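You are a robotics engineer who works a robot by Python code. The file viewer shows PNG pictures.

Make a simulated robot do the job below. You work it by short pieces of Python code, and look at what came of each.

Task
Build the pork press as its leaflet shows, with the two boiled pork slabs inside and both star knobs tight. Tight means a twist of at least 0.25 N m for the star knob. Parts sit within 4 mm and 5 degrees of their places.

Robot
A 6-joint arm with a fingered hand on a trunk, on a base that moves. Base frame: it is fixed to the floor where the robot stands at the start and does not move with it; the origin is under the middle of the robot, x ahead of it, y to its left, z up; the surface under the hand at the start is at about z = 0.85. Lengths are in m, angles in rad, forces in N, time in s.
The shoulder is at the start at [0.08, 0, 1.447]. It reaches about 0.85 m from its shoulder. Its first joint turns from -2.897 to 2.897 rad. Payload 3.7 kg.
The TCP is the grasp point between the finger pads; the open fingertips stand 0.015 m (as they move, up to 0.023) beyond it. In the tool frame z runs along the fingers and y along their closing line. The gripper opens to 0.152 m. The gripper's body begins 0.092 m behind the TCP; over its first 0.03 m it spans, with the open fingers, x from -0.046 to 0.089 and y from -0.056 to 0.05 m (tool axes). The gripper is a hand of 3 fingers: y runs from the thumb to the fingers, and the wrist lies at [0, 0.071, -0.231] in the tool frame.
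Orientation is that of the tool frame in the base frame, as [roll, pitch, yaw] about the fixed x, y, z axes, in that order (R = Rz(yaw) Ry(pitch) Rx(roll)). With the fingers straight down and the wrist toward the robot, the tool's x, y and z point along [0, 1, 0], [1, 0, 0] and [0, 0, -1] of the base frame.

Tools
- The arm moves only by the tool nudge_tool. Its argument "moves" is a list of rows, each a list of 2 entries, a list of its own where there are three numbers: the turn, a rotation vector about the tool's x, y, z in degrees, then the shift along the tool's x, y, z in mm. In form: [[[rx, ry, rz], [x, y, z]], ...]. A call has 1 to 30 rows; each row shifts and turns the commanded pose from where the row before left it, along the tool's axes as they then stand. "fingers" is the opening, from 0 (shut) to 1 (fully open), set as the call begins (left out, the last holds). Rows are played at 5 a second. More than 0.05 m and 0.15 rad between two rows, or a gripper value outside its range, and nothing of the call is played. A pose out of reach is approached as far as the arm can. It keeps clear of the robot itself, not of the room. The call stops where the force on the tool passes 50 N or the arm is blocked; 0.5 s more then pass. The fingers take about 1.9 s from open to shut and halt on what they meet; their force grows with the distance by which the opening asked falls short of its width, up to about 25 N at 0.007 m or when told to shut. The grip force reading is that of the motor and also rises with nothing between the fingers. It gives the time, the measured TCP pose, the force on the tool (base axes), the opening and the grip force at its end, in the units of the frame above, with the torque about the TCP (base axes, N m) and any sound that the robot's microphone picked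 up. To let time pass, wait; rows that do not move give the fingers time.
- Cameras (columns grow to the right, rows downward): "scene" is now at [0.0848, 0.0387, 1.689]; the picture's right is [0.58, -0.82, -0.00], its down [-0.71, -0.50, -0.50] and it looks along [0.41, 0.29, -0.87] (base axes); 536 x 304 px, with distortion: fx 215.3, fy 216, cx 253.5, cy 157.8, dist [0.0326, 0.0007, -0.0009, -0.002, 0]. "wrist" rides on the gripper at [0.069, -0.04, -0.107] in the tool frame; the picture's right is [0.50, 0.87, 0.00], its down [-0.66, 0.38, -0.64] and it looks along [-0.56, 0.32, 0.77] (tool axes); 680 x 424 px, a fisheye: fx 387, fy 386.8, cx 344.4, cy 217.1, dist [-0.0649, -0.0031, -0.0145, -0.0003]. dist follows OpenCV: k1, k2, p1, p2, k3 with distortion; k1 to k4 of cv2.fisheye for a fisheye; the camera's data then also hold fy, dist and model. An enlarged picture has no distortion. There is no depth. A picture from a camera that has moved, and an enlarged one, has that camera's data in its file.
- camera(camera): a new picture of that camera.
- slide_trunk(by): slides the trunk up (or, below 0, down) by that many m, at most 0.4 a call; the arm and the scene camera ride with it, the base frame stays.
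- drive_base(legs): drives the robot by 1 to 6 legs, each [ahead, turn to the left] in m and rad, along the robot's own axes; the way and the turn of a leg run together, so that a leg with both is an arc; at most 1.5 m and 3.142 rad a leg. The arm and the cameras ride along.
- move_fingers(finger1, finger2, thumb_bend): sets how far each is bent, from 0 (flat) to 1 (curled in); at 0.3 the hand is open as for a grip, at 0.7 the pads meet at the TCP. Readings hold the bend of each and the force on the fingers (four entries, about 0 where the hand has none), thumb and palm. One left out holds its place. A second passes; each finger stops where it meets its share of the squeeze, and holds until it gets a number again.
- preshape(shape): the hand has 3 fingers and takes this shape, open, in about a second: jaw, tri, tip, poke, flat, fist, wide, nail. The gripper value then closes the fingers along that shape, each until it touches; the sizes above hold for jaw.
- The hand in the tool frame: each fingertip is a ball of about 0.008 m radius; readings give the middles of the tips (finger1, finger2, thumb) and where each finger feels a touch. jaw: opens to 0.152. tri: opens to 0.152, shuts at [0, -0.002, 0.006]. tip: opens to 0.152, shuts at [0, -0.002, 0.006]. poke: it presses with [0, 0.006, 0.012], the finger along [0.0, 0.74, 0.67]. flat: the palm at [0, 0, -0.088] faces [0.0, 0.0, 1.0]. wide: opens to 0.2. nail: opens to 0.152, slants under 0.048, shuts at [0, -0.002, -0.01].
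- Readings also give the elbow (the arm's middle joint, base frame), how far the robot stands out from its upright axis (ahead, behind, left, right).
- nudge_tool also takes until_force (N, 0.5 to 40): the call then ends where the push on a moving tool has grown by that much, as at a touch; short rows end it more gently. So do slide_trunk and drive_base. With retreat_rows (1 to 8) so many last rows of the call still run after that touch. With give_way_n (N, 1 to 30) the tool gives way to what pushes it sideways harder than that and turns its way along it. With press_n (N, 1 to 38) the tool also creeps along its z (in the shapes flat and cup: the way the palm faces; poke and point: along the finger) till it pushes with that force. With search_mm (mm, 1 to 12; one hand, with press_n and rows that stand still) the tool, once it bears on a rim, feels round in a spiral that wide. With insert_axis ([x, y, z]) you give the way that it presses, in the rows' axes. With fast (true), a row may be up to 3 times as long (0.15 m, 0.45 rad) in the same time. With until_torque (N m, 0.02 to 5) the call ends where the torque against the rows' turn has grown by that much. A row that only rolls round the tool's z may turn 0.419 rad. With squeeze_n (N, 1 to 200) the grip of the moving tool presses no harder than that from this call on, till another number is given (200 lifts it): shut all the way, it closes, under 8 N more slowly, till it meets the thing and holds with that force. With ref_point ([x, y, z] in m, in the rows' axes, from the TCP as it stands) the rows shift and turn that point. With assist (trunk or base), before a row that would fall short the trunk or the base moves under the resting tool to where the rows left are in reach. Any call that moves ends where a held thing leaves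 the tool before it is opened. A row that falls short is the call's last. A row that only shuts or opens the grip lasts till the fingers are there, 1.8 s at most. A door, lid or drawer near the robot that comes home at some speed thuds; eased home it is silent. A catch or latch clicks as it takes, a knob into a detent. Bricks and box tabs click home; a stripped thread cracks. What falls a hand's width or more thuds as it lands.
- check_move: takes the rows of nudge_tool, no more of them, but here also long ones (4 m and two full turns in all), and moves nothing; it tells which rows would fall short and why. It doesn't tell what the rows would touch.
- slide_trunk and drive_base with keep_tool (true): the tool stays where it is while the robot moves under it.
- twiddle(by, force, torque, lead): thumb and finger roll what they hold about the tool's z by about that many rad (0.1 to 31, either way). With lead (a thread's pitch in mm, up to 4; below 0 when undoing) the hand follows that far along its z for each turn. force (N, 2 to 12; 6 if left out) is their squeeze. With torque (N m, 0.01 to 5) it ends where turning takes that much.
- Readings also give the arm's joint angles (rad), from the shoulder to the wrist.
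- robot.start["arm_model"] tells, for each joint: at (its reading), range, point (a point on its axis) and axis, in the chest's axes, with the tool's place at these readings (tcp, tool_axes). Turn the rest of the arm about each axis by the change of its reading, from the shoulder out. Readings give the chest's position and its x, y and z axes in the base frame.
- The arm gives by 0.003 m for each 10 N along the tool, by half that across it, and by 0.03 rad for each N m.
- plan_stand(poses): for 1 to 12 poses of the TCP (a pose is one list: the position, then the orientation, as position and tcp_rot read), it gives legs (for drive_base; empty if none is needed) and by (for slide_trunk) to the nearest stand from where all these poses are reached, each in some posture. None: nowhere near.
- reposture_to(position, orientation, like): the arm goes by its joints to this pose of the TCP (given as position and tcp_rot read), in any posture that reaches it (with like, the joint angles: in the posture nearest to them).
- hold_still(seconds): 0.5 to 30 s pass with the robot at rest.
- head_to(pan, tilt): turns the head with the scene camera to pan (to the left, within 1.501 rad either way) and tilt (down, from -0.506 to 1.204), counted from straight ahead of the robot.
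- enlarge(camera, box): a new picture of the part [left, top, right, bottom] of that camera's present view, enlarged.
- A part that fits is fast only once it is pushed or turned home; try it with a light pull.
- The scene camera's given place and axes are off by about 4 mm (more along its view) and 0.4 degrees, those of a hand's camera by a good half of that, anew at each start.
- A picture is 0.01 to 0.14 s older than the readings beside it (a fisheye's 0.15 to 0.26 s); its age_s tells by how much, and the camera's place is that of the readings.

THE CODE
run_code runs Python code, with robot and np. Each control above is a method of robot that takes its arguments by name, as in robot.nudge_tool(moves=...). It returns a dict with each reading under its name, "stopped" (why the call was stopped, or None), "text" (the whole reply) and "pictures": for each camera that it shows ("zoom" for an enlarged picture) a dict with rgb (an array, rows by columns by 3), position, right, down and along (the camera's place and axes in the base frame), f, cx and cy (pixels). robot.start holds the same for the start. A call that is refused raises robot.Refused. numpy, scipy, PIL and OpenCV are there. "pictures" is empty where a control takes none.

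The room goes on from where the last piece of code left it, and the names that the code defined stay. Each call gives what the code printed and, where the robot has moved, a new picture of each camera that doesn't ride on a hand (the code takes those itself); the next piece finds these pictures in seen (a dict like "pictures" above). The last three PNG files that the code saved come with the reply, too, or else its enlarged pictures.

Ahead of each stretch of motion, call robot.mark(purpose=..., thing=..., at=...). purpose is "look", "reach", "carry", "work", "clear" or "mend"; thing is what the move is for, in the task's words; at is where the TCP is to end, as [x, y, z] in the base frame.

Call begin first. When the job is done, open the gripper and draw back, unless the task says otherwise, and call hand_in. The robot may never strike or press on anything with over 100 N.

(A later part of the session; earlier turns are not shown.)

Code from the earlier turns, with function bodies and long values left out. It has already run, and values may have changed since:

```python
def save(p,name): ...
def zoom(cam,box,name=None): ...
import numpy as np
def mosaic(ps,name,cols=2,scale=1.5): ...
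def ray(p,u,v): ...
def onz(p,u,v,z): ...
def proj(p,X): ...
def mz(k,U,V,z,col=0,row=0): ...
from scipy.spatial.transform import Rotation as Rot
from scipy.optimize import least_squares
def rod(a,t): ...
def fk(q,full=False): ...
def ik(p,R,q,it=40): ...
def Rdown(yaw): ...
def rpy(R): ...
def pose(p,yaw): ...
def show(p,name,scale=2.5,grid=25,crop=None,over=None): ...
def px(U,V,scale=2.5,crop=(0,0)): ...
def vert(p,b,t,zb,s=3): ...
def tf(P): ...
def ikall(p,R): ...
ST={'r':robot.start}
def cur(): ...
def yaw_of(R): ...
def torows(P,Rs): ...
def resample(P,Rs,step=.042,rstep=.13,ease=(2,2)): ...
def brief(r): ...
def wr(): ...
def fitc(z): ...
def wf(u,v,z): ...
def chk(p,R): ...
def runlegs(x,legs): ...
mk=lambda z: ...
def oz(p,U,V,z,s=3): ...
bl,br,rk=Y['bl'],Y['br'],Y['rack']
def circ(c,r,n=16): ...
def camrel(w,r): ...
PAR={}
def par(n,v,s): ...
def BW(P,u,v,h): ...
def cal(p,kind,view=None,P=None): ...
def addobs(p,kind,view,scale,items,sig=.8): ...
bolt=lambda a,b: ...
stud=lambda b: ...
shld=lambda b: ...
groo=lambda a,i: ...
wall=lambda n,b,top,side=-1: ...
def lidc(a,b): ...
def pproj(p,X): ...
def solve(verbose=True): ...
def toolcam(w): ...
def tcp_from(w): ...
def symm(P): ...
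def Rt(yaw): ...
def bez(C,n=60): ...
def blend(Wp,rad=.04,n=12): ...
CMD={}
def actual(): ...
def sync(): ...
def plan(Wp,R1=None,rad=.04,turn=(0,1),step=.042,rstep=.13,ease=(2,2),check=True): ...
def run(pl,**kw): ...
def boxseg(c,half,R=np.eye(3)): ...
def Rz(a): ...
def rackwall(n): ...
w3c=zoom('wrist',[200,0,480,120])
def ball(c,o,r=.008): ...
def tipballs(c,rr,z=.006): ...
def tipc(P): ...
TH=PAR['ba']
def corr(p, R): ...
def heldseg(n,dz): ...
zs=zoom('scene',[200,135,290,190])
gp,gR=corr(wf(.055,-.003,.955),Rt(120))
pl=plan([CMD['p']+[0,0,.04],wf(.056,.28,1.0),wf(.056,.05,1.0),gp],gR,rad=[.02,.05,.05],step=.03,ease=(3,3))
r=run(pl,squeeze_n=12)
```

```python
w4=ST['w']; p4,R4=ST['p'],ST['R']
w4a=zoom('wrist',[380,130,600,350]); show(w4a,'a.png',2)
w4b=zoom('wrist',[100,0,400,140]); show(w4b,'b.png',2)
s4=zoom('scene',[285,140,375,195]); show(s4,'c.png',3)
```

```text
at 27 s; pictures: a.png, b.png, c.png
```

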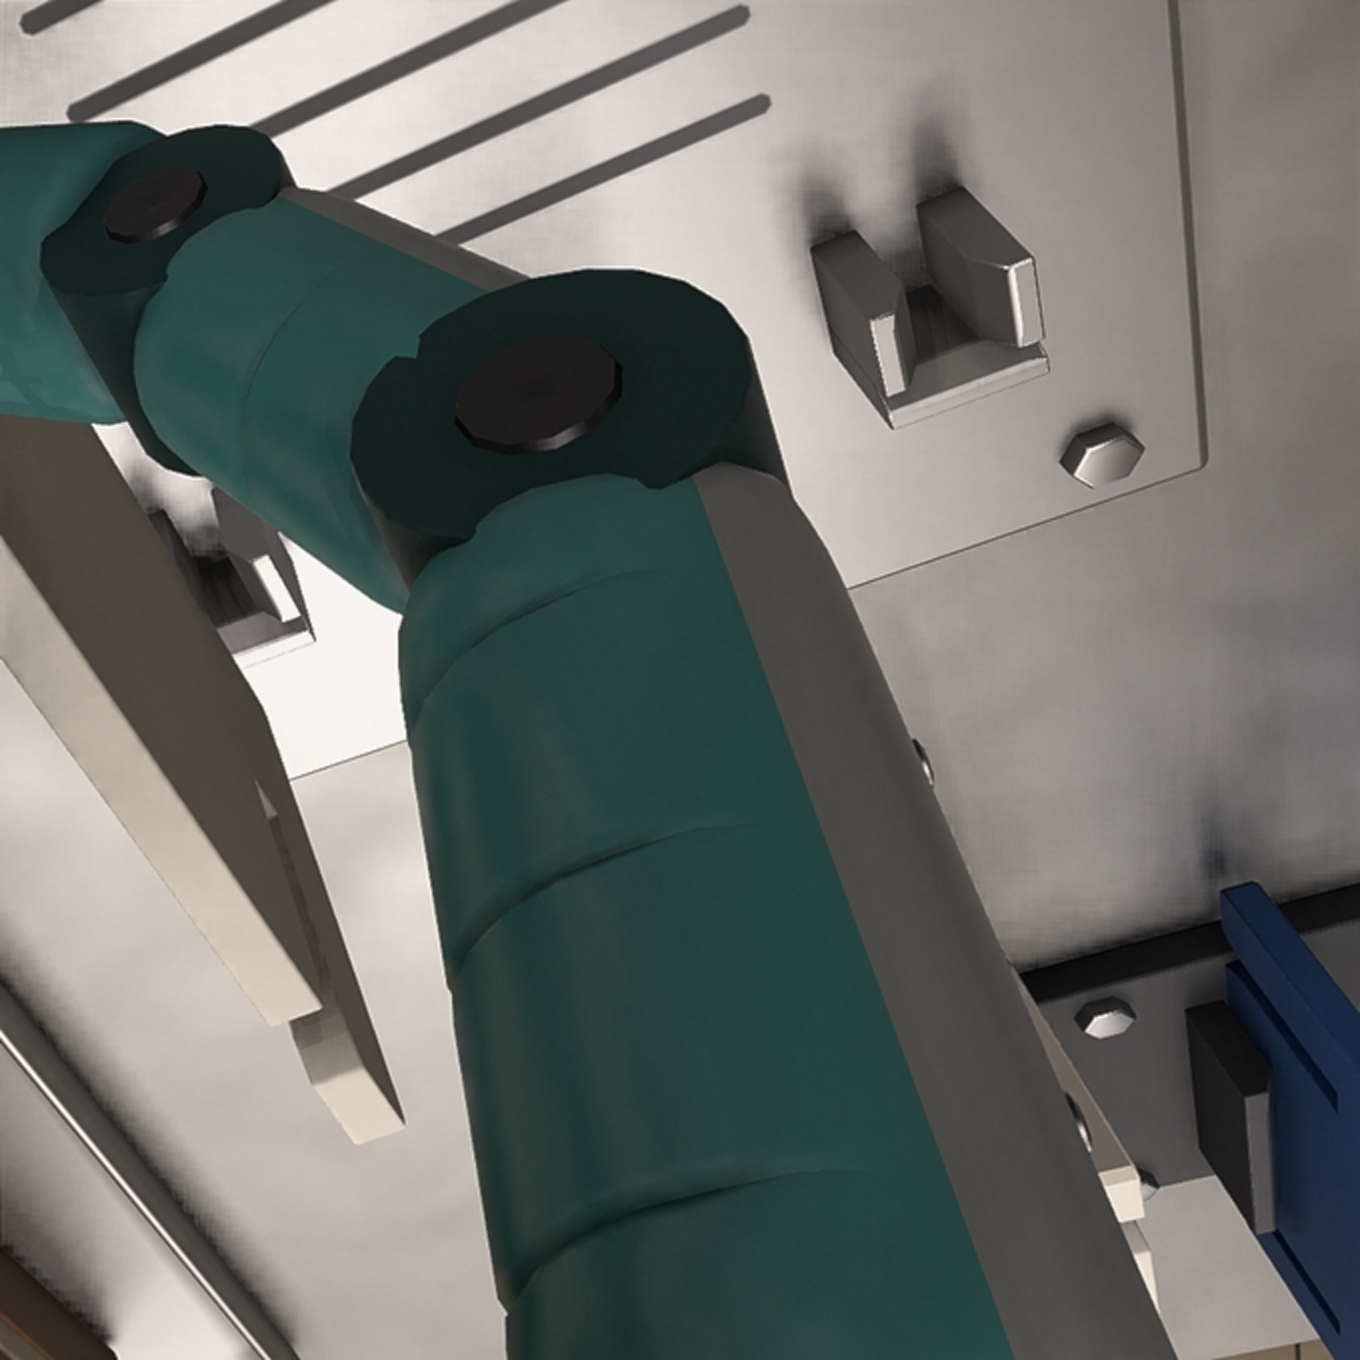

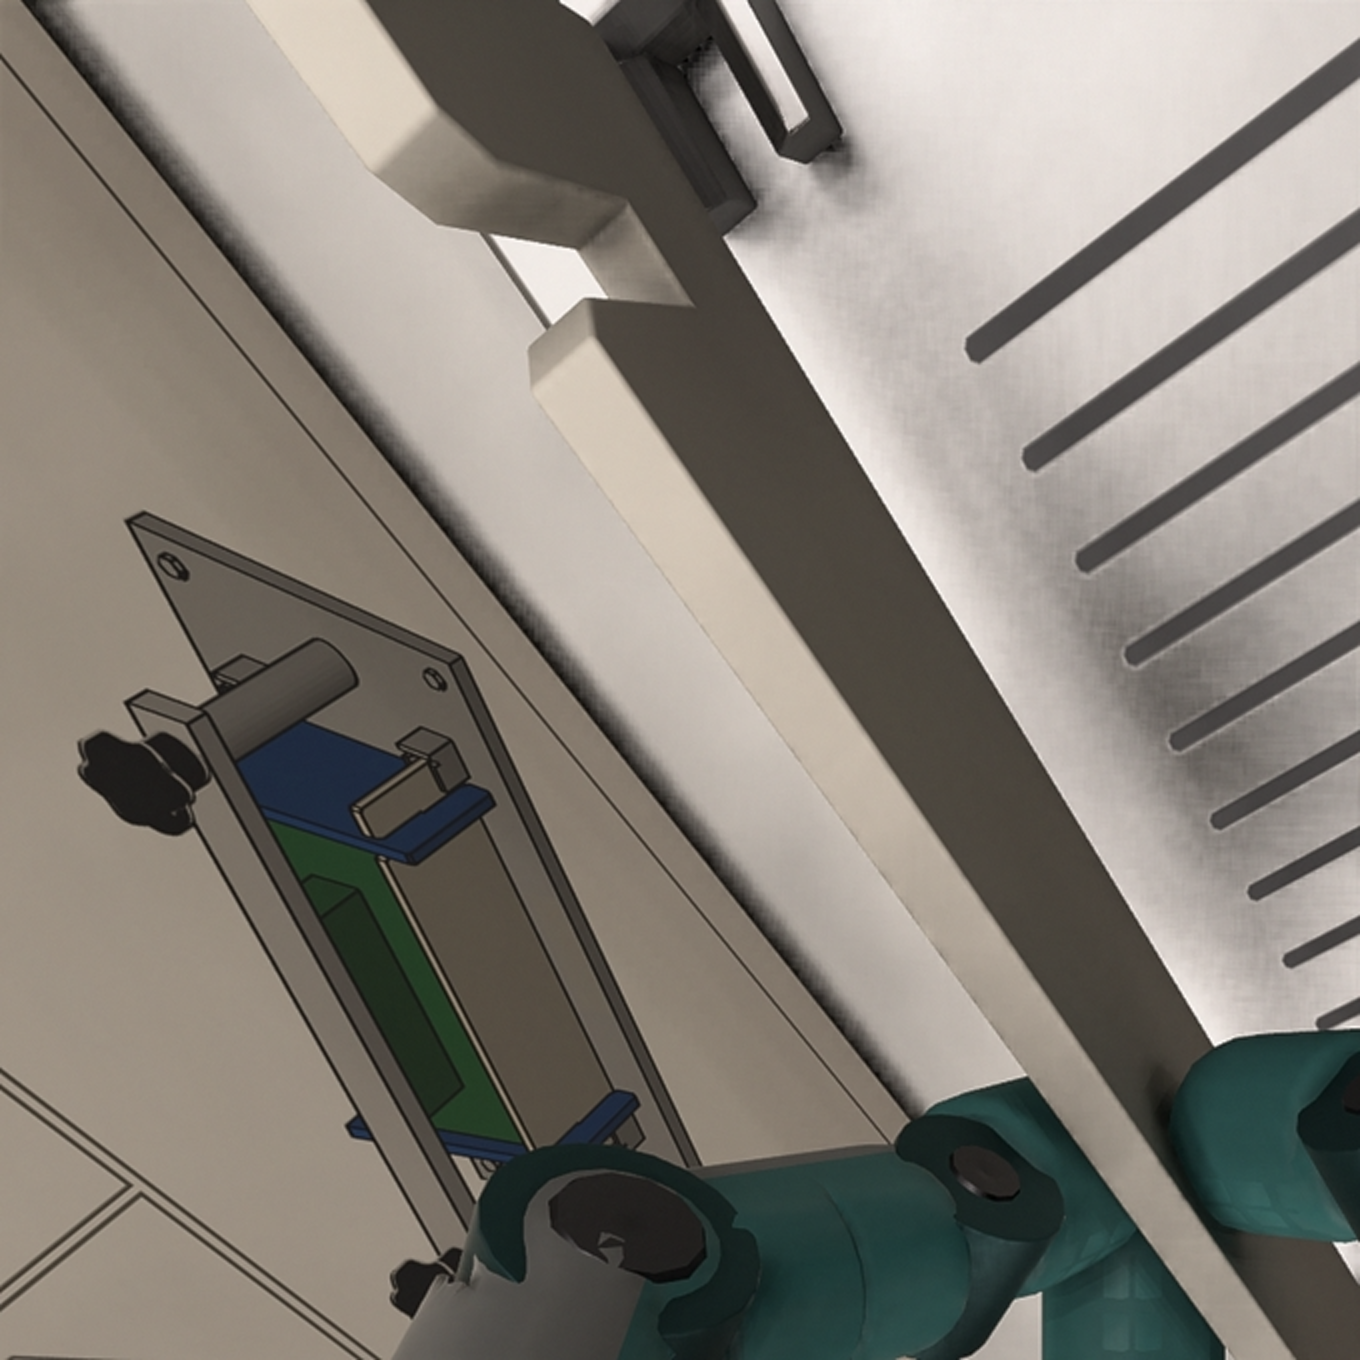

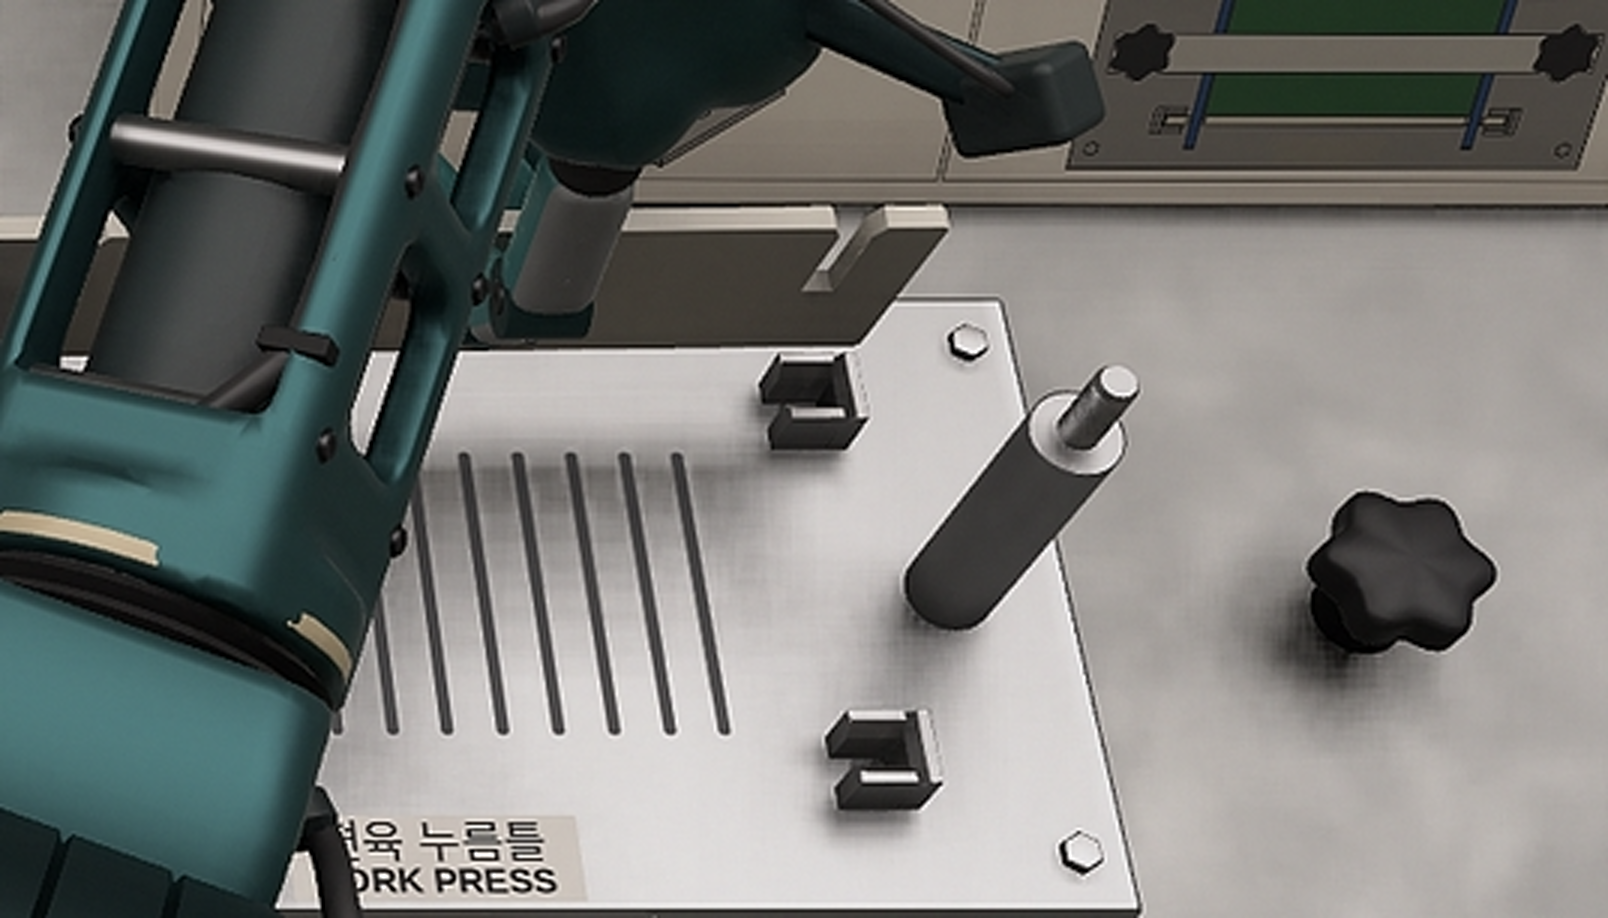

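```python
par('sv',.091,.003); par('sw',.0036,.001); par('sd',.032,.005); par('ch',.018,.003)
slotp=lambda n,b,io,side:(lambda P:BW(P,P[n]+side*.003,P['rv']+b*(P['sv']+io*P['sw']),P['rz']+P['sd']))
addobs(w3c,'w','w3',2,[(slotp('L1',-1,1,-1),(181,76)),(slotp('L1',-1,-1,-1),(238,167)),(slotp('L1',-1,1,1),(135,116))],1.5)
addobs(rk,'s','v1',3,[(slotp('L1',-1,-1,-1),(1153,167)),(slotp('L1',-1,1,-1),(1184,167)),(slotp('L1',1,1,-1),(365,165)),(slotp('L1',1,-1,-1),(397,165))])
clipo=lambda a,b,io,vo,h:(lambda P:BW(P,a*(P['cuc']+io*(P['cuo']-P['cuc'])),b*(P['cvo'] if vo else P['cvi']),h*P['ch']))
addobs(w4a,'w','w4',2,[(bolt(-1,1),(1103,461)),(groo(-1,0),(764,103)),(groo(-1,1),(742,14)),(groo(1,3),(76,112)),(groo(1,4),(30,24)),(clipo(-1,1,1,1,1),(1050,371)),(clipo(-1,1,-1,1,1),(894,429)),(clipo(-1,1,-1,0,0),(810,246)),(clipo(-1,1,1,0,0),(961,185)),(clipo(1,1,-1,1,1),(315,639))],1.2)
addobs(w4b,'w','w4',2,[(groo(1,11),(978,347)),(groo(1,10),(1035,457)),(groo(1,8),(1135,655)),(groo(1,6),(1220,820)),(groo(1,4),(1291,960))],1.2)
addobs(s4,'s','v2',3,[(bolt(1,-1),(968,339)),(bolt(-1,-1),(1081,850)),(stud(-1),(1119,381)),(groo(1,11),(677,457)),(groo(-1,11),(725,730)),(groo(1,7),(464,457)),(groo(-1,7),(502,730)),(clipo(-1,-1,1,0,0),(838,809)),(clipo(-1,-1,1,1,0),(916,809)),(clipo(1,-1,-1,0,0),(770,449)),(clipo(1,-1,-1,1,0),(847,449))])
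s=solve(); TH=PAR['ba']; BC=np.array([PAR['bx'],PAR['by']])
def objT(x):  # x: u,v,z(world), rotvec about table axes
    return wf(*x[:3]),Rz(TH)@Rot.from_rotvec(x[3:6]).as_matrix()
def fitobj(x0,pts,lines=[],prior=None,extra=None):
    # pts: (cam,scale,[(model,pix)],sig); lines: (cam,scale,[((A,B),pix)],sig)
    def res(x):
        c,R=objT(x); out=[]; M=(lambda m:np.array(m(x) if callable(m) else m,float))
        for cam,sc,it,sg in pts:
            out.append(((pproj(cam,np.array([c+R@M(m) for m,_ in it]))-np.array([px(*q,sc) for _,q in it]))/sg).ravel())
        for cam,sc,it,sg in lines:
            for (A,B),q in it:
                o,d=ray(cam,*px(*q,sc)); n=np.cross(c+R@M(A)-o,c+R@M(B)-o); n/=np.linalg.norm(n)
                out.append([n@d*cam['f']/sg])
        if prior is not None: out.append((x-x0)/prior)
        if extra: out.append(extra(x))
        return np.concatenate(out)
    x0=np.array(x0,float); s=least_squares(res,x0,x_scale=1e-3,loss='soft_l1',f_scale=2)
    sd=np.sqrt(np.diag(np.linalg.inv(s.jac.T@s.jac)))
    print('pos',s.x[:3],'+-',sd[:3],'rot deg',np.degrees(s.x[3:6]).round(2),'+-',np.degrees(sd[3:6]).round(2),'rest',s.x[6:],'rms %.2f max %.1f'%(np.sqrt((res(s.x)**2).mean()),np.abs(res(s.x)).max()))
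    return s.x
WL,WH,SV,SW,SD=[PAR[k] for k in('wl','wh','sv','sw','sd')]
cA,cB,cS=cal(w4a,'w','w4'),cal(w4b,'w','w4'),cal(s4,'s','v2')
nb=((-.003,-.1,0),(-.003,.1,0)); ft=((.003,-.1,WH),(.003,.1,WH)); nt=((-.003,-.1,WH),(-.003,.1,WH))
x=fitobj([.05,0,.895,0,0,0],
 [(cA,2,[((-.003,WL,WH),(407,1130)),((.003,WL,WH),(357,1147)),((-.003,WL,0),(265,710))],1.5),
  (cB,2,[((-.003,-SV-SW,SD),(625,205)),((-.003,-SV+SW,SD),(695,306)),((.003,-SV-SW,SD),(578,248))],1.5),
  (cS,3,[((-.003,-WL,0),(860,343)),((-.003,-WL,WH),(949,227)),((.003,-WL,WH),(946,204)),((-.003,-SV-SW,SD),(830,291)),((-.003,-SV+SW,SD),(803,291))],.8)],
 [(cB,2,[(nb,(724,238)),(nb,(1214,1045)),(nb,(560,3)),(ft,(1029,1076)),(ft,(247,2)),(nt,(1110,1090))],1.),(cA,2,[(nb,(93,427)),(ft,(0,660)),(nt,(0,540))],1.),(cS,3,[(nb,(460,350)),(nt,(625,231)),(nt,(10,240))],.6)])
c,R=objT(x); print('bottom ends',tf(c+R@[0,WL,0]),tf(c+R@[0,-WL,0]),'top',tf(c+R@[0,0,WH]),'tcp',tf(p4))
```

```text
rms [('v1', 0.66), ('v1', 0.47), ('v1', 0.41), ('v0', 0.27), ('v0', 0.4), ('v0', 0.37), ('v0', 0.7), ('w2', 0.4), ('w2', 0.44), ('w3', 0.56), ('w3', 0.56), ('w3', 0.56), ('w3', 0.67), ('v1', 0.5), ('w4', 0.73), ('w4', 0.52), ('v2', 0.39)]
st0=6.6(1.5), sr0=-4.3(1.8), st1=-2.5(1.7), sr1=1.3(1.6), st2=5.8(1.7), sr2=-0.7(1.7), wt0=2.5(0.3), wr0=-3.3(1.7), wt1=1.5(0.6), wr1=1.6(1.6), wt2=-0.9(1.1), wr2=-2.5(1.8), bx=579.7(0.7), by=403.2(0.8), bz=860.2(1.1), ba=86.8(1.8), bu=70.0(0.2), bv=155.4(0.3), bh=2.9(0.4), pv=137.5(0.3), ph=85.9(0.5), sh=111.2(0.4), gu=37.7(0.1), gv=75.0(0.2), cuo=58.3(0.2), cuc=49.0(0.2), cvi=99.5(0.3), cvo=118.7(0.5), wl=111.9(0.3), wh=64.7(0.4), rz=-0.9(0.5), rv=351.2(0.6), bl=70.0(0.2), L1=15.1(0.3), L2=-35.0(0.3), B1=-85.3(0.3), B2=-135.7(0.4), lu=-141.6(0.8), lv=-294.8(0.6), la=2.2(3.2), lw=44.2(0.3), ll=86.9(0.4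), lz=-3.3(1.4), sv=91.1(0.3), sw=3.7(0.1), sd=31.5(0.7), ch=18.1(0.5)
pos [ 0.0527 -0.0002  0.8953] +- [0.0002 0.0001 0.0004] rot deg [-0.12 -3.48  0.82] +- [0.28 0.15 0.11] rest [] rms 1.41 max 5.5
bottom ends [0.0511 0.1118 0.8951] [ 0.0543 -0.1121  0.8956] top [ 0.0488 -0.0001  0.9599] tcp [ 0.0552 -0.0028  0.9539]
at 27 s; pictures: none, as the robot has not moved
```

```python
HELD={}
def sethold(x,p,R):
    c,Ro=objT(x); HELD['c']=R.T@(c-p); HELD['R']=R.T@Ro
def tcp_for(x):
    c,Ro=objT(np.array(x,float)); R=Ro@HELD['R'].T; return c-R@HELD['c'],R
def objnow():
    c=ST['p']+ST['R']@HELD['c']; R=ST['R']@HELD['R']
    x=np.r_[tf(c),Rot.from_matrix(Rz(TH).T@R).as_rotvec()]; print('held at',x[:3],'rot',np.degrees(x[3:]).round(2)); return x
def wallseg(x,L=None):
    c,R=objT(x); return boxseg(c+R@[0,0,WH/2],[.003,L or WL,WH/2],R)
sethold(x,p4,R4); BZ=PAR['bz']
gp,gR=corr(*tcp_for([.049,0,BZ+.021,0,0,0]))
pl=plan([gp],gR,step=.008,rstep=.03,ease=(1,1))
r=run(pl); xo=objnow()
a=zoom('wrist',[380,130,600,350]); b=zoom('scene',[285,140,375,195])
A=show(cal(a,'w'),'a.png',1.5,over=wallseg(xo)); B=show(cal(b,'s','v2'),'b.png',2.5,over=wallseg(xo))
```

```text
4 rows: every row is in reach
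t 28.3 stop: None | p [0.6339 0.4056 0.9405] yaw 124.7 zax [-0.0576 -0.0064 -0.9983] | F [0.8, 0.0, -0.8] T [-0.01, -0.02, -0.01] gap 0.0047 grip 11.9
   q [0.361, 0.545, 0.0, 1.159, -0.471, -1.216, -2.416] chest [0.075, 0.5864, 1.4459] ff [12.8, 0.0, 0.1, 0.1, 0.0, 0.0]
    touch: [[0.0074, 0.0041, 0.0055], -, -] | joints allow a turn about the tool's z of: [1.047, -0.349]
   true uvz [ 0.0555 -0.0019  0.9404] yaw 119.80 | minus cmd mm [-0.7365 -0.8745  0.2052] deg [0.03 0.14 0.28]
held at [0.0494 0.0009 0.8822] rot [-0.05  0.09  0.25]
at 28 s; pictures: scene, a.png, b.png
```

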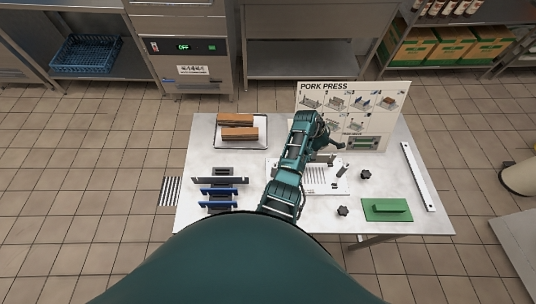

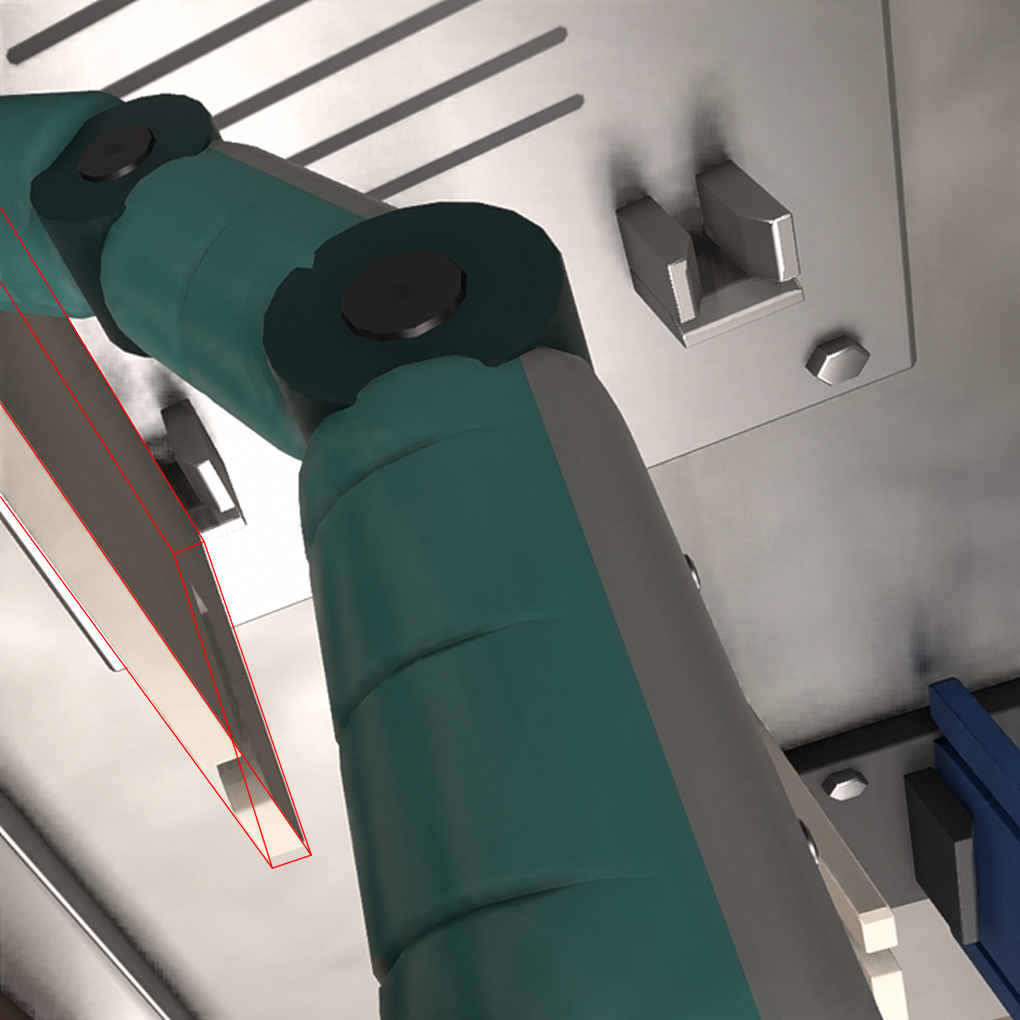

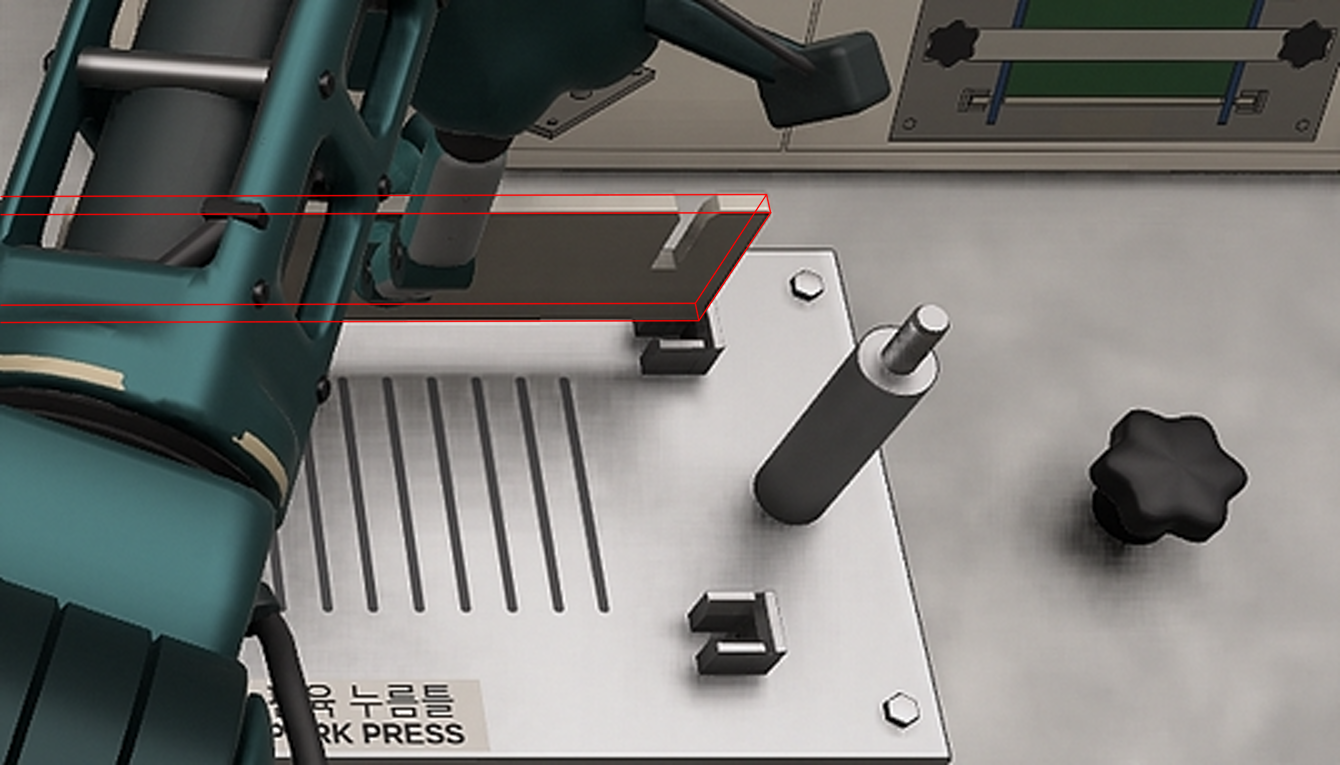

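```python
gp,gR=corr(*tcp_for([.049,0,BZ-.003,0,0,0]))
pl=plan([gp],gR,step=.004,rstep=.03,ease=(0,1),turn=(0,.3),check=False)
r=run(pl,until_force=5); xo=objnow()
a=zoom('wrist',[380,130,600,350]); b=zoom('scene',[285,140,375,195])
xs=[.049,0,BZ,0,0,0]
A=show(cal(a,'w'),'a.png',1.5,over=wallseg(np.array(xs))); B=show(cal(b,'s','v2'),'b.png',2.5,over=wallseg(np.array(xs)))
```

```text
t 30.4 stop: stopped in row 7: the force on the tool changed by as much as was asked; the commanded pose now lies on the row's line, as far along as the tool got | p [0.6349 0.4044 0.9205] yaw 124.4 zax [-0.0576 -0.0061 -0.9983] | F [0.6, 0.1, 0.2] T [0.02, -0.03, -0.03] gap 0.0048 grip 11.3
   q [0.363, 0.552, 0.0, 1.068, -0.49, -1.145, -2.368] chest [0.0746, 0.5866, 1.4459] ff [13.2, 0.0, 0.1, 0.0, 0.1, 0.0]
    touch: [[0.0067, 0.0043, 0.0057], -, -] | joints allow a turn about the tool's z of: [0.873, -0.349] | stopped in row 7: the force on the tool changed by as much as was asked; the commanded pose now lies on the row's line, as far along as the tool got
   true uvz [ 0.055  -0.0022  0.9199] yaw 119.35 | minus cmd mm [0. 0. 0.] deg [0. 0. 0.]
held at [0.049  0.0007 0.8617] rot [-0.03  0.1  -0.2 ]
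at 30 s; pictures: scene, a.png, b.png
```

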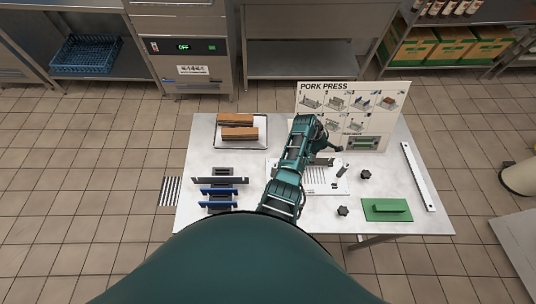

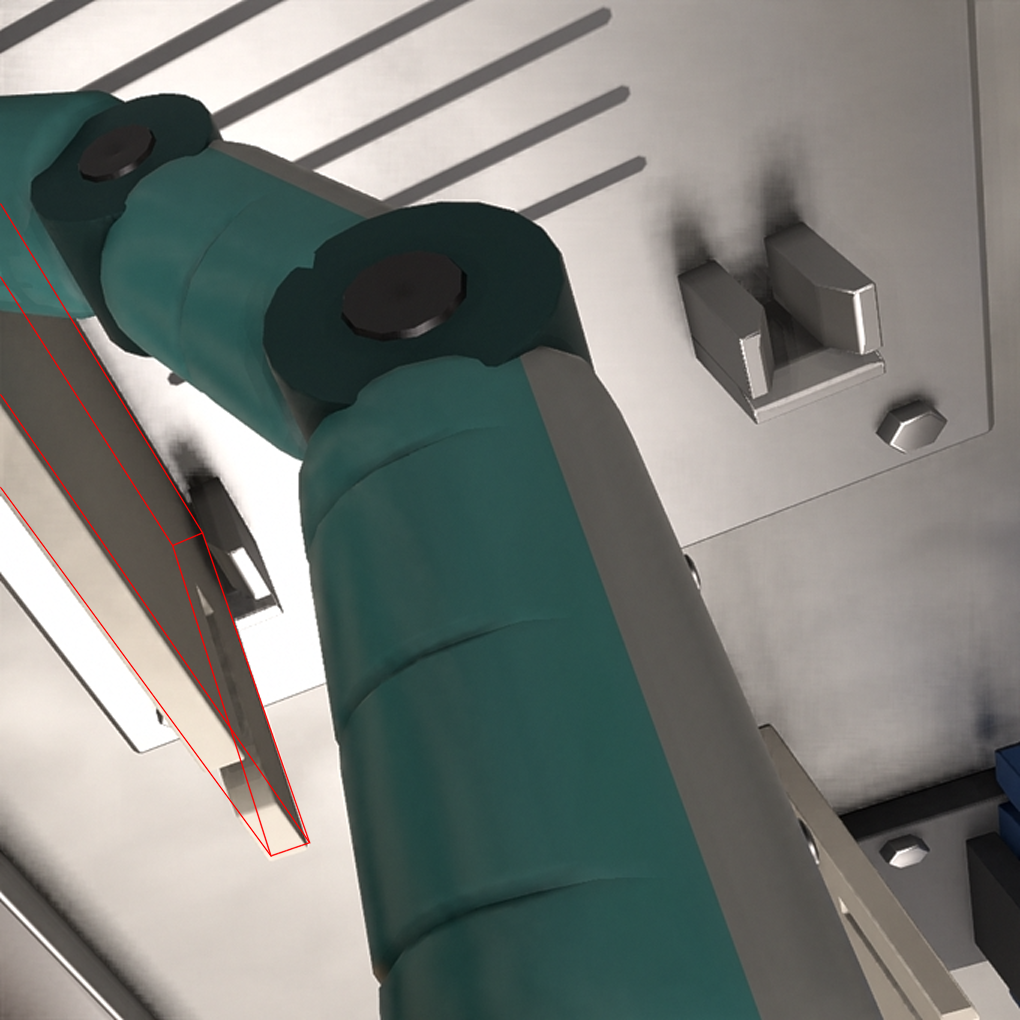

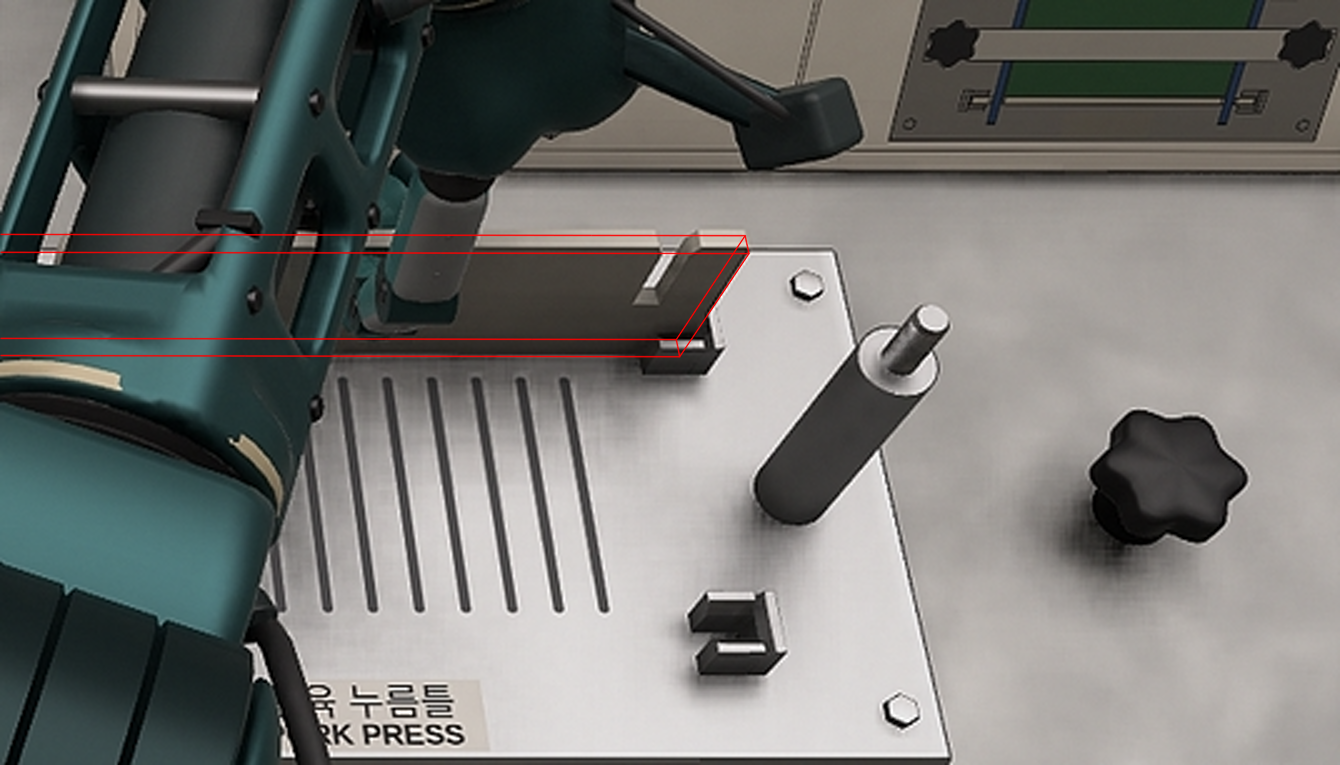

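```python
STILL=[[0,0,0],[0,0,0]]
robot.mark(purpose='clear',thing='far long wall',at=(CMD['p']+[0,0,.05]).tolist())
r=brief(robot.nudge_tool(moves=[STILL],fingers=0.21))
top=BZ+PAR['rz']+WH
g=wf(PAR['L2']+.0037,PAR['rv'],.95)
robot.mark(purpose='reach',thing='second long wall',at=g.tolist())
pl=plan([CMD['p']+[0,0,.06],wf(.02,.10,1.012),wf(-.025,.27,1.005),g],Rt(120),rad=[.035,.05,.05],turn=(.15,.9))
print(np.array([tf(p) for p in pl['P']]))
r=run(pl)
b=zoom('scene',[262,150,352,200]); show(cal(b,'s','v2'),'b.png',2.5,over=wallseg(np.array([.049,0,BZ,0,0,0])))
show(cal(ST['w'],'w'),'a.png',2,over=sum([rackwall(n) for n in('L2','B1')],[]))
```

```text
t 31.3 stop: None | p [0.6342 0.4057 0.9194] yaw 124.3 zax [-0.0576 -0.006  -0.9983] | F [-0.8, 0.0, -0.1] T [0.0, -0.01, -0.03] gap 0.0338 grip 0.1
   q [0.363, 0.548, 0.0, 1.073, -0.489, -1.147, -2.368] chest [0.0748, 0.5865, 1.4459] ff [0.1, 0.1, 0.0, 0.0, 0.0, 0.0]
    mean force: [0.15, 0.2, 0.37] | joints allow a turn about the tool's z of: [0.873, -0.349]
13 rows: every row is in reach
[[ 0.055  -0.0022  0.9199]
 [ 0.055  -0.0022  0.9331]
 [ 0.0544 -0.0005  0.9593]
 [ 0.0462  0.0234  0.9875]
 [ 0.034   0.0591  0.9991]
 [ 0.0222  0.0958  1.0072]
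 [ 0.0112  0.1336  1.0102]
 [ 0.001   0.1717  1.009 ]
 [-0.0091  0.2098  1.0075]
 [-0.0185  0.2478  1.0039]
 [-0.0252  0.2847  0.9919]
 [-0.0288  0.3186  0.9721]
 [-0.0304  0.3403  0.9574]
 [-0.0313  0.3512  0.95  ]]
t 34.3 stop: None | p [0.5193 0.7519 0.9486] yaw 124.7 zax [ 0.007   0.0005 -1.    ] | F [-0.2, -0.3, -0.4] T [0.0, 0.01, 0.01] gap 0.0335 grip 0.1
   q [-0.503, 0.283, 0.0, 1.613, -0.724, -1.803, -1.794] chest [0.0747, 0.5868, 1.4459] ff [0.0, 0.0, 0.0, 0.1, 0.0, 0.1]
    joints allow a turn about the tool's z of: [0.349, -1.222]
   true uvz [-0.03    0.3539  0.949 ] yaw 119.71 | minus cmd mm [ 1.2813  2.734  -0.9806] deg [ 0.05 -0.42 -0.29]
at 34 s; pictures: scene, b.png, a.png
```

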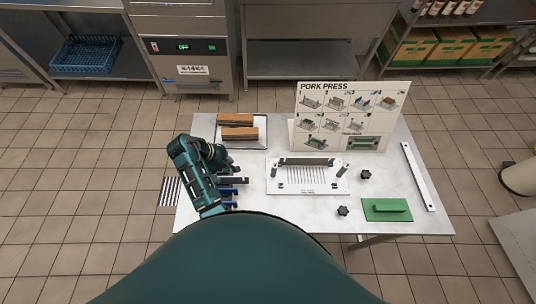

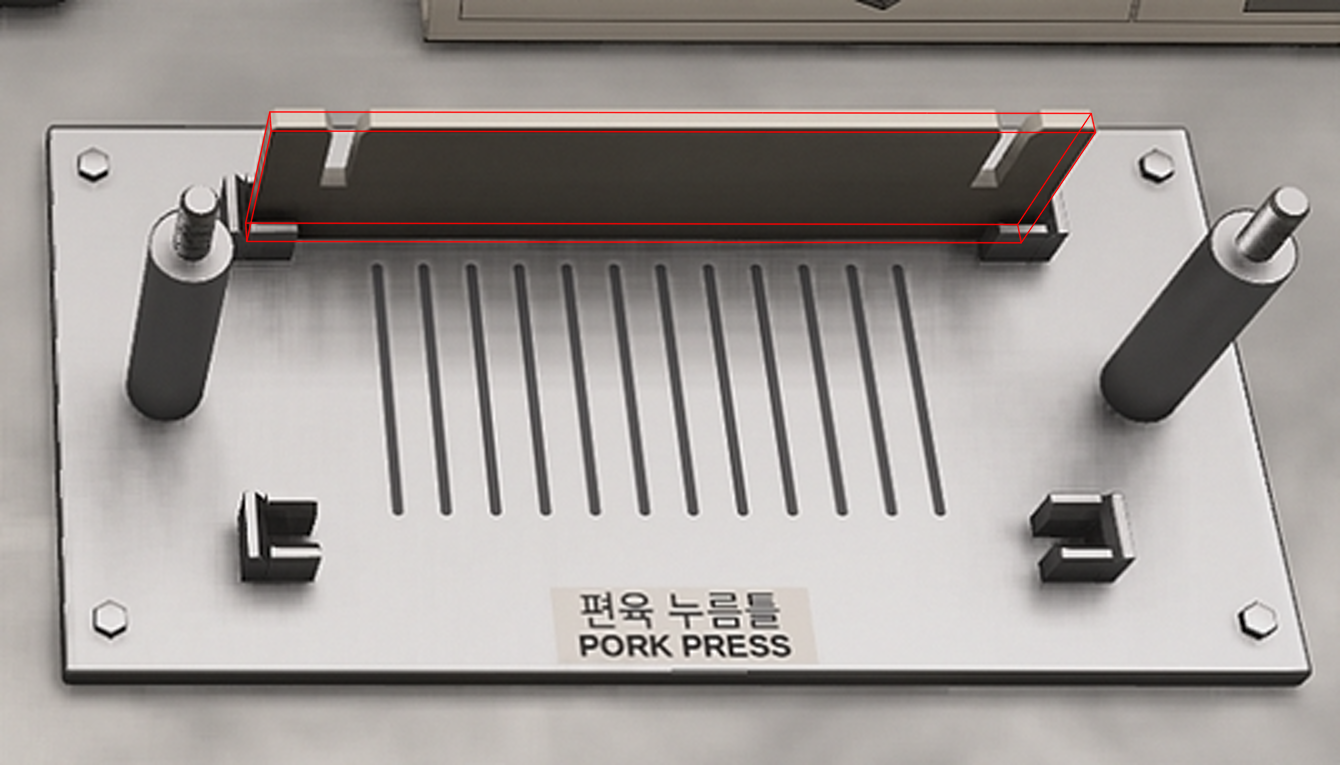

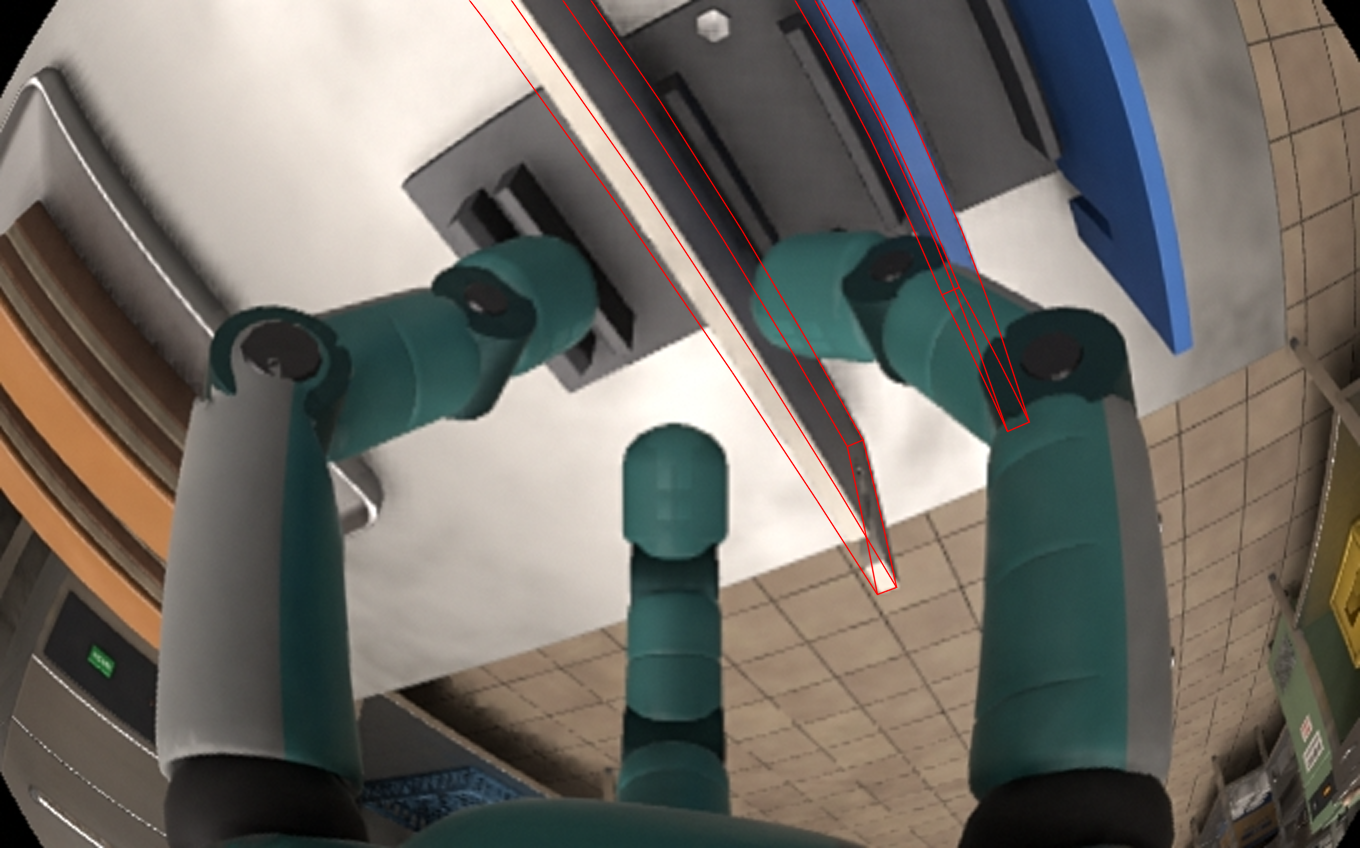

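```python
g=wf(PAR['L2']+.0037,PAR['rv'],top-.0105+.006)
gp,gR=corr(g,Rt(120))
robot.mark(purpose='reach',thing='second long wall',at=g.tolist())
r=run(plan([gp],gR,step=.015,ease=(1,2),turn=(0,.6)))
def grip(**kw):
    r=brief(robot.nudge_tool(moves=[STILL,STILL,STILL],fingers=0.0,**kw)); print(r['fingertips'],r['bend'])
    ST['p'],ST['R'],ST['w']=actual(); print(tf(ST['p']),yaw_of(ST['R'])-np.degrees(TH)); return r
if not r['stopped']: r=grip(squeeze_n=12)
show(cal(ST['w'],'w'),'a.png',2,over=sum([rackwall(n) for n in('L2','B1')],[]))
```

```text
4 rows: every row is in reach
t 35.6 stop: None | p [0.5164 0.7473 0.9203] yaw 125.1 zax [-0.0017  0.0007 -1.    ] | F [-0.1, 0.2, -0.8] T [0.01, 0.0, -0.01] gap 0.0335 grip 0.0
   q [-0.494, 0.262, 0.0, 1.536, -0.705, -1.724, -1.744] chest [0.0747, 0.5867, 1.4459] ff [0.0, 0.1, 0.1, 0.1, 0.0, 0.0]
    joints allow a turn about the tool's z of: [0.524, -1.222]
   true uvz [-0.0319  0.3497  0.9195] yaw 120.32 | minus cmd mm [ 0.6677  1.2393 -0.979 ] deg [ 0.19 -0.4   0.03]
t 37.3 stop: None | p [0.5167 0.7472 0.92  ] yaw 125.1 zax [-0.0009  0.0013 -1.    ] | F [0.1, 0.7, -0.1] T [-0.03, 0.01, -0.03] gap 0.0053 grip 12.1
   q [-0.494, 0.262, 0.0, 1.536, -0.705, -1.723, -1.744] chest [0.0751, 0.5867, 1.4459] ff [10.7, 0.1, 0.0, 0.1, 0.0, 0.1]
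    mean force: [-0.06, 0.16, 0.24] | touch: [[0.0083, 0.004, 0.0046], -, -] | joints allow a turn about the tool's z of: [0.524, -1.222]
[[0.0123, 0.0072, 0.0062], [-0.0063, 0.0025, 0.0053], [0.0001, -0.0073, 0.0053]] [0.67, 0.71, 0.69]
[-0.0315  0.3495  0.9193] 120.28847475175043
at 37 s; pictures: scene, a.png
```

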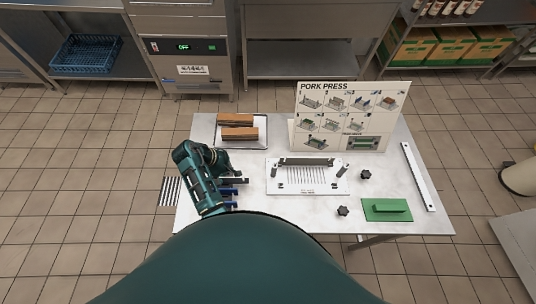

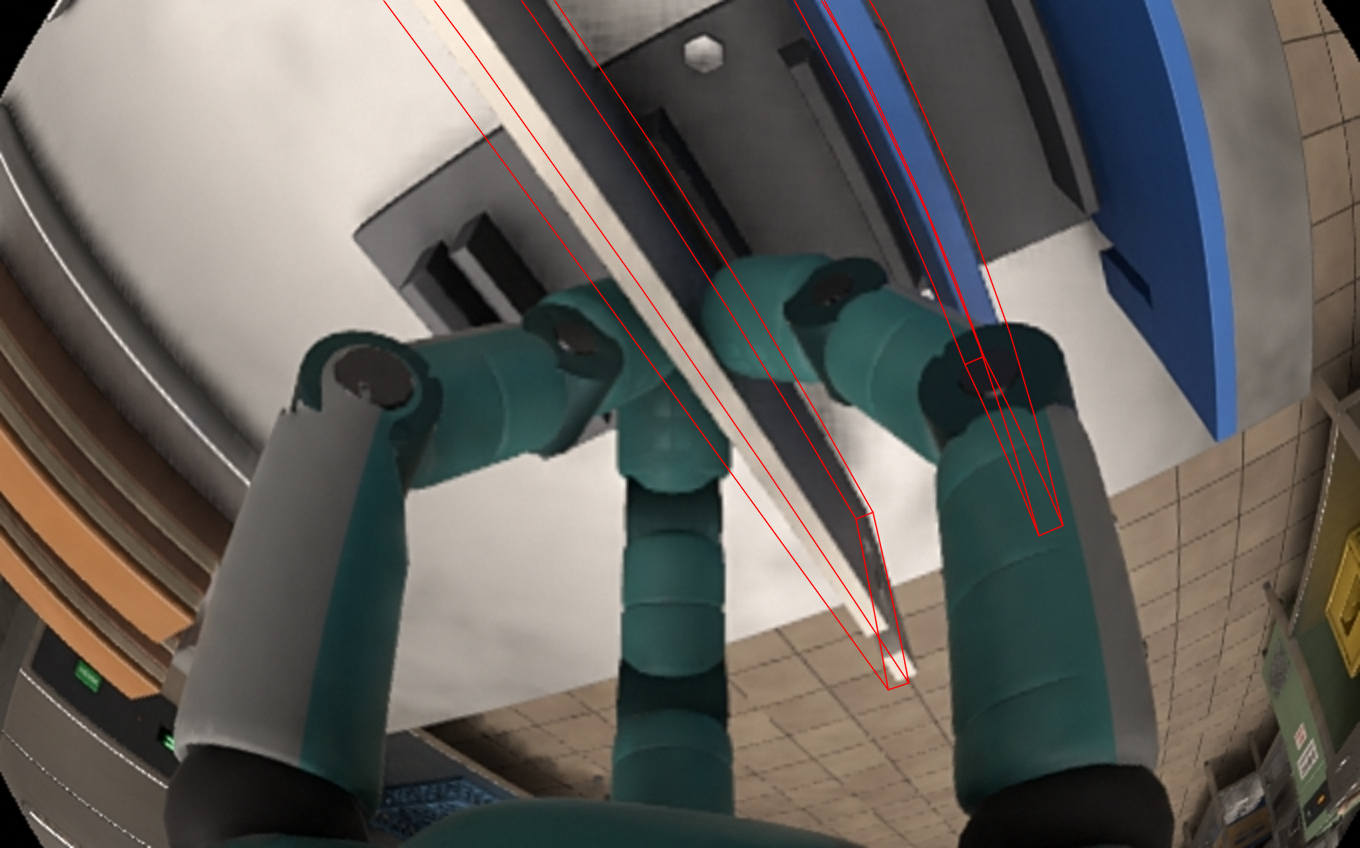

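```python
tp,tR=tcp_for([-.049,-.0,BZ+.028,0,0,0]); tp=tp+(wf(0,.001,0)-wf(0,0,0))
gp,gR=corr(tp,tR)
robot.mark(purpose='carry',thing='second long wall',at=(tp-[0,0,.028]).tolist())
pl=plan([CMD['p']+[0,0,.04],wf(-.048,.28,.995),wf(-.046,.06,1.0),gp+[0,0,.02],gp],gR,rad=[.02,.05,.04,.01],step=.032,ease=(3,3),turn=(.2,.8))
r=run(pl); xo=objnow()
p5,R5=ST['p'],ST['R']
w5a=zoom('wrist',[340,130,560,350]); show(cal(w5a,'w'),'a.png',2,over=wallseg(xo))
w5b=zoom('wrist',[130,0,430,140]); show(w5b,'b.png',2)
s5=zoom('scene',[285,145,375,200]); show(s5,'c.png',3)
```

```text
17 rows: every row is in reach
t 41.1 stop: None | p [0.5351 0.3957 0.9485] yaw 124.3 zax [-0.0595 -0.0085 -0.9982] | F [0.6, 0.6, -1.3] T [-0.06, 0.02, -0.02] gap 0.0053 grip 11.6
   q [0.457, 0.262, 0.0, 1.651, -0.405, -1.37, -2.59] chest [0.0748, 0.5866, 1.4459] ff [11.0, 0.1, 0.1, 0.0, 0.0, 0.0]
    touch: [[0.0068, 0.0046, 0.0046], -, -] | joints allow a turn about the tool's z of: [1.222, -0.349]
   true uvz [-0.0448 -0.0039  0.9489] yaw 119.26 | minus cmd mm [-0.742  -0.957   1.3327] deg [-0.14 -0.16 -0.29]
held at [-0.051  -0.0013  0.8907] rot [-0.3   0.27 -0.28]
at 41 s; pictures: scene, a.png, b.png, c.png
```

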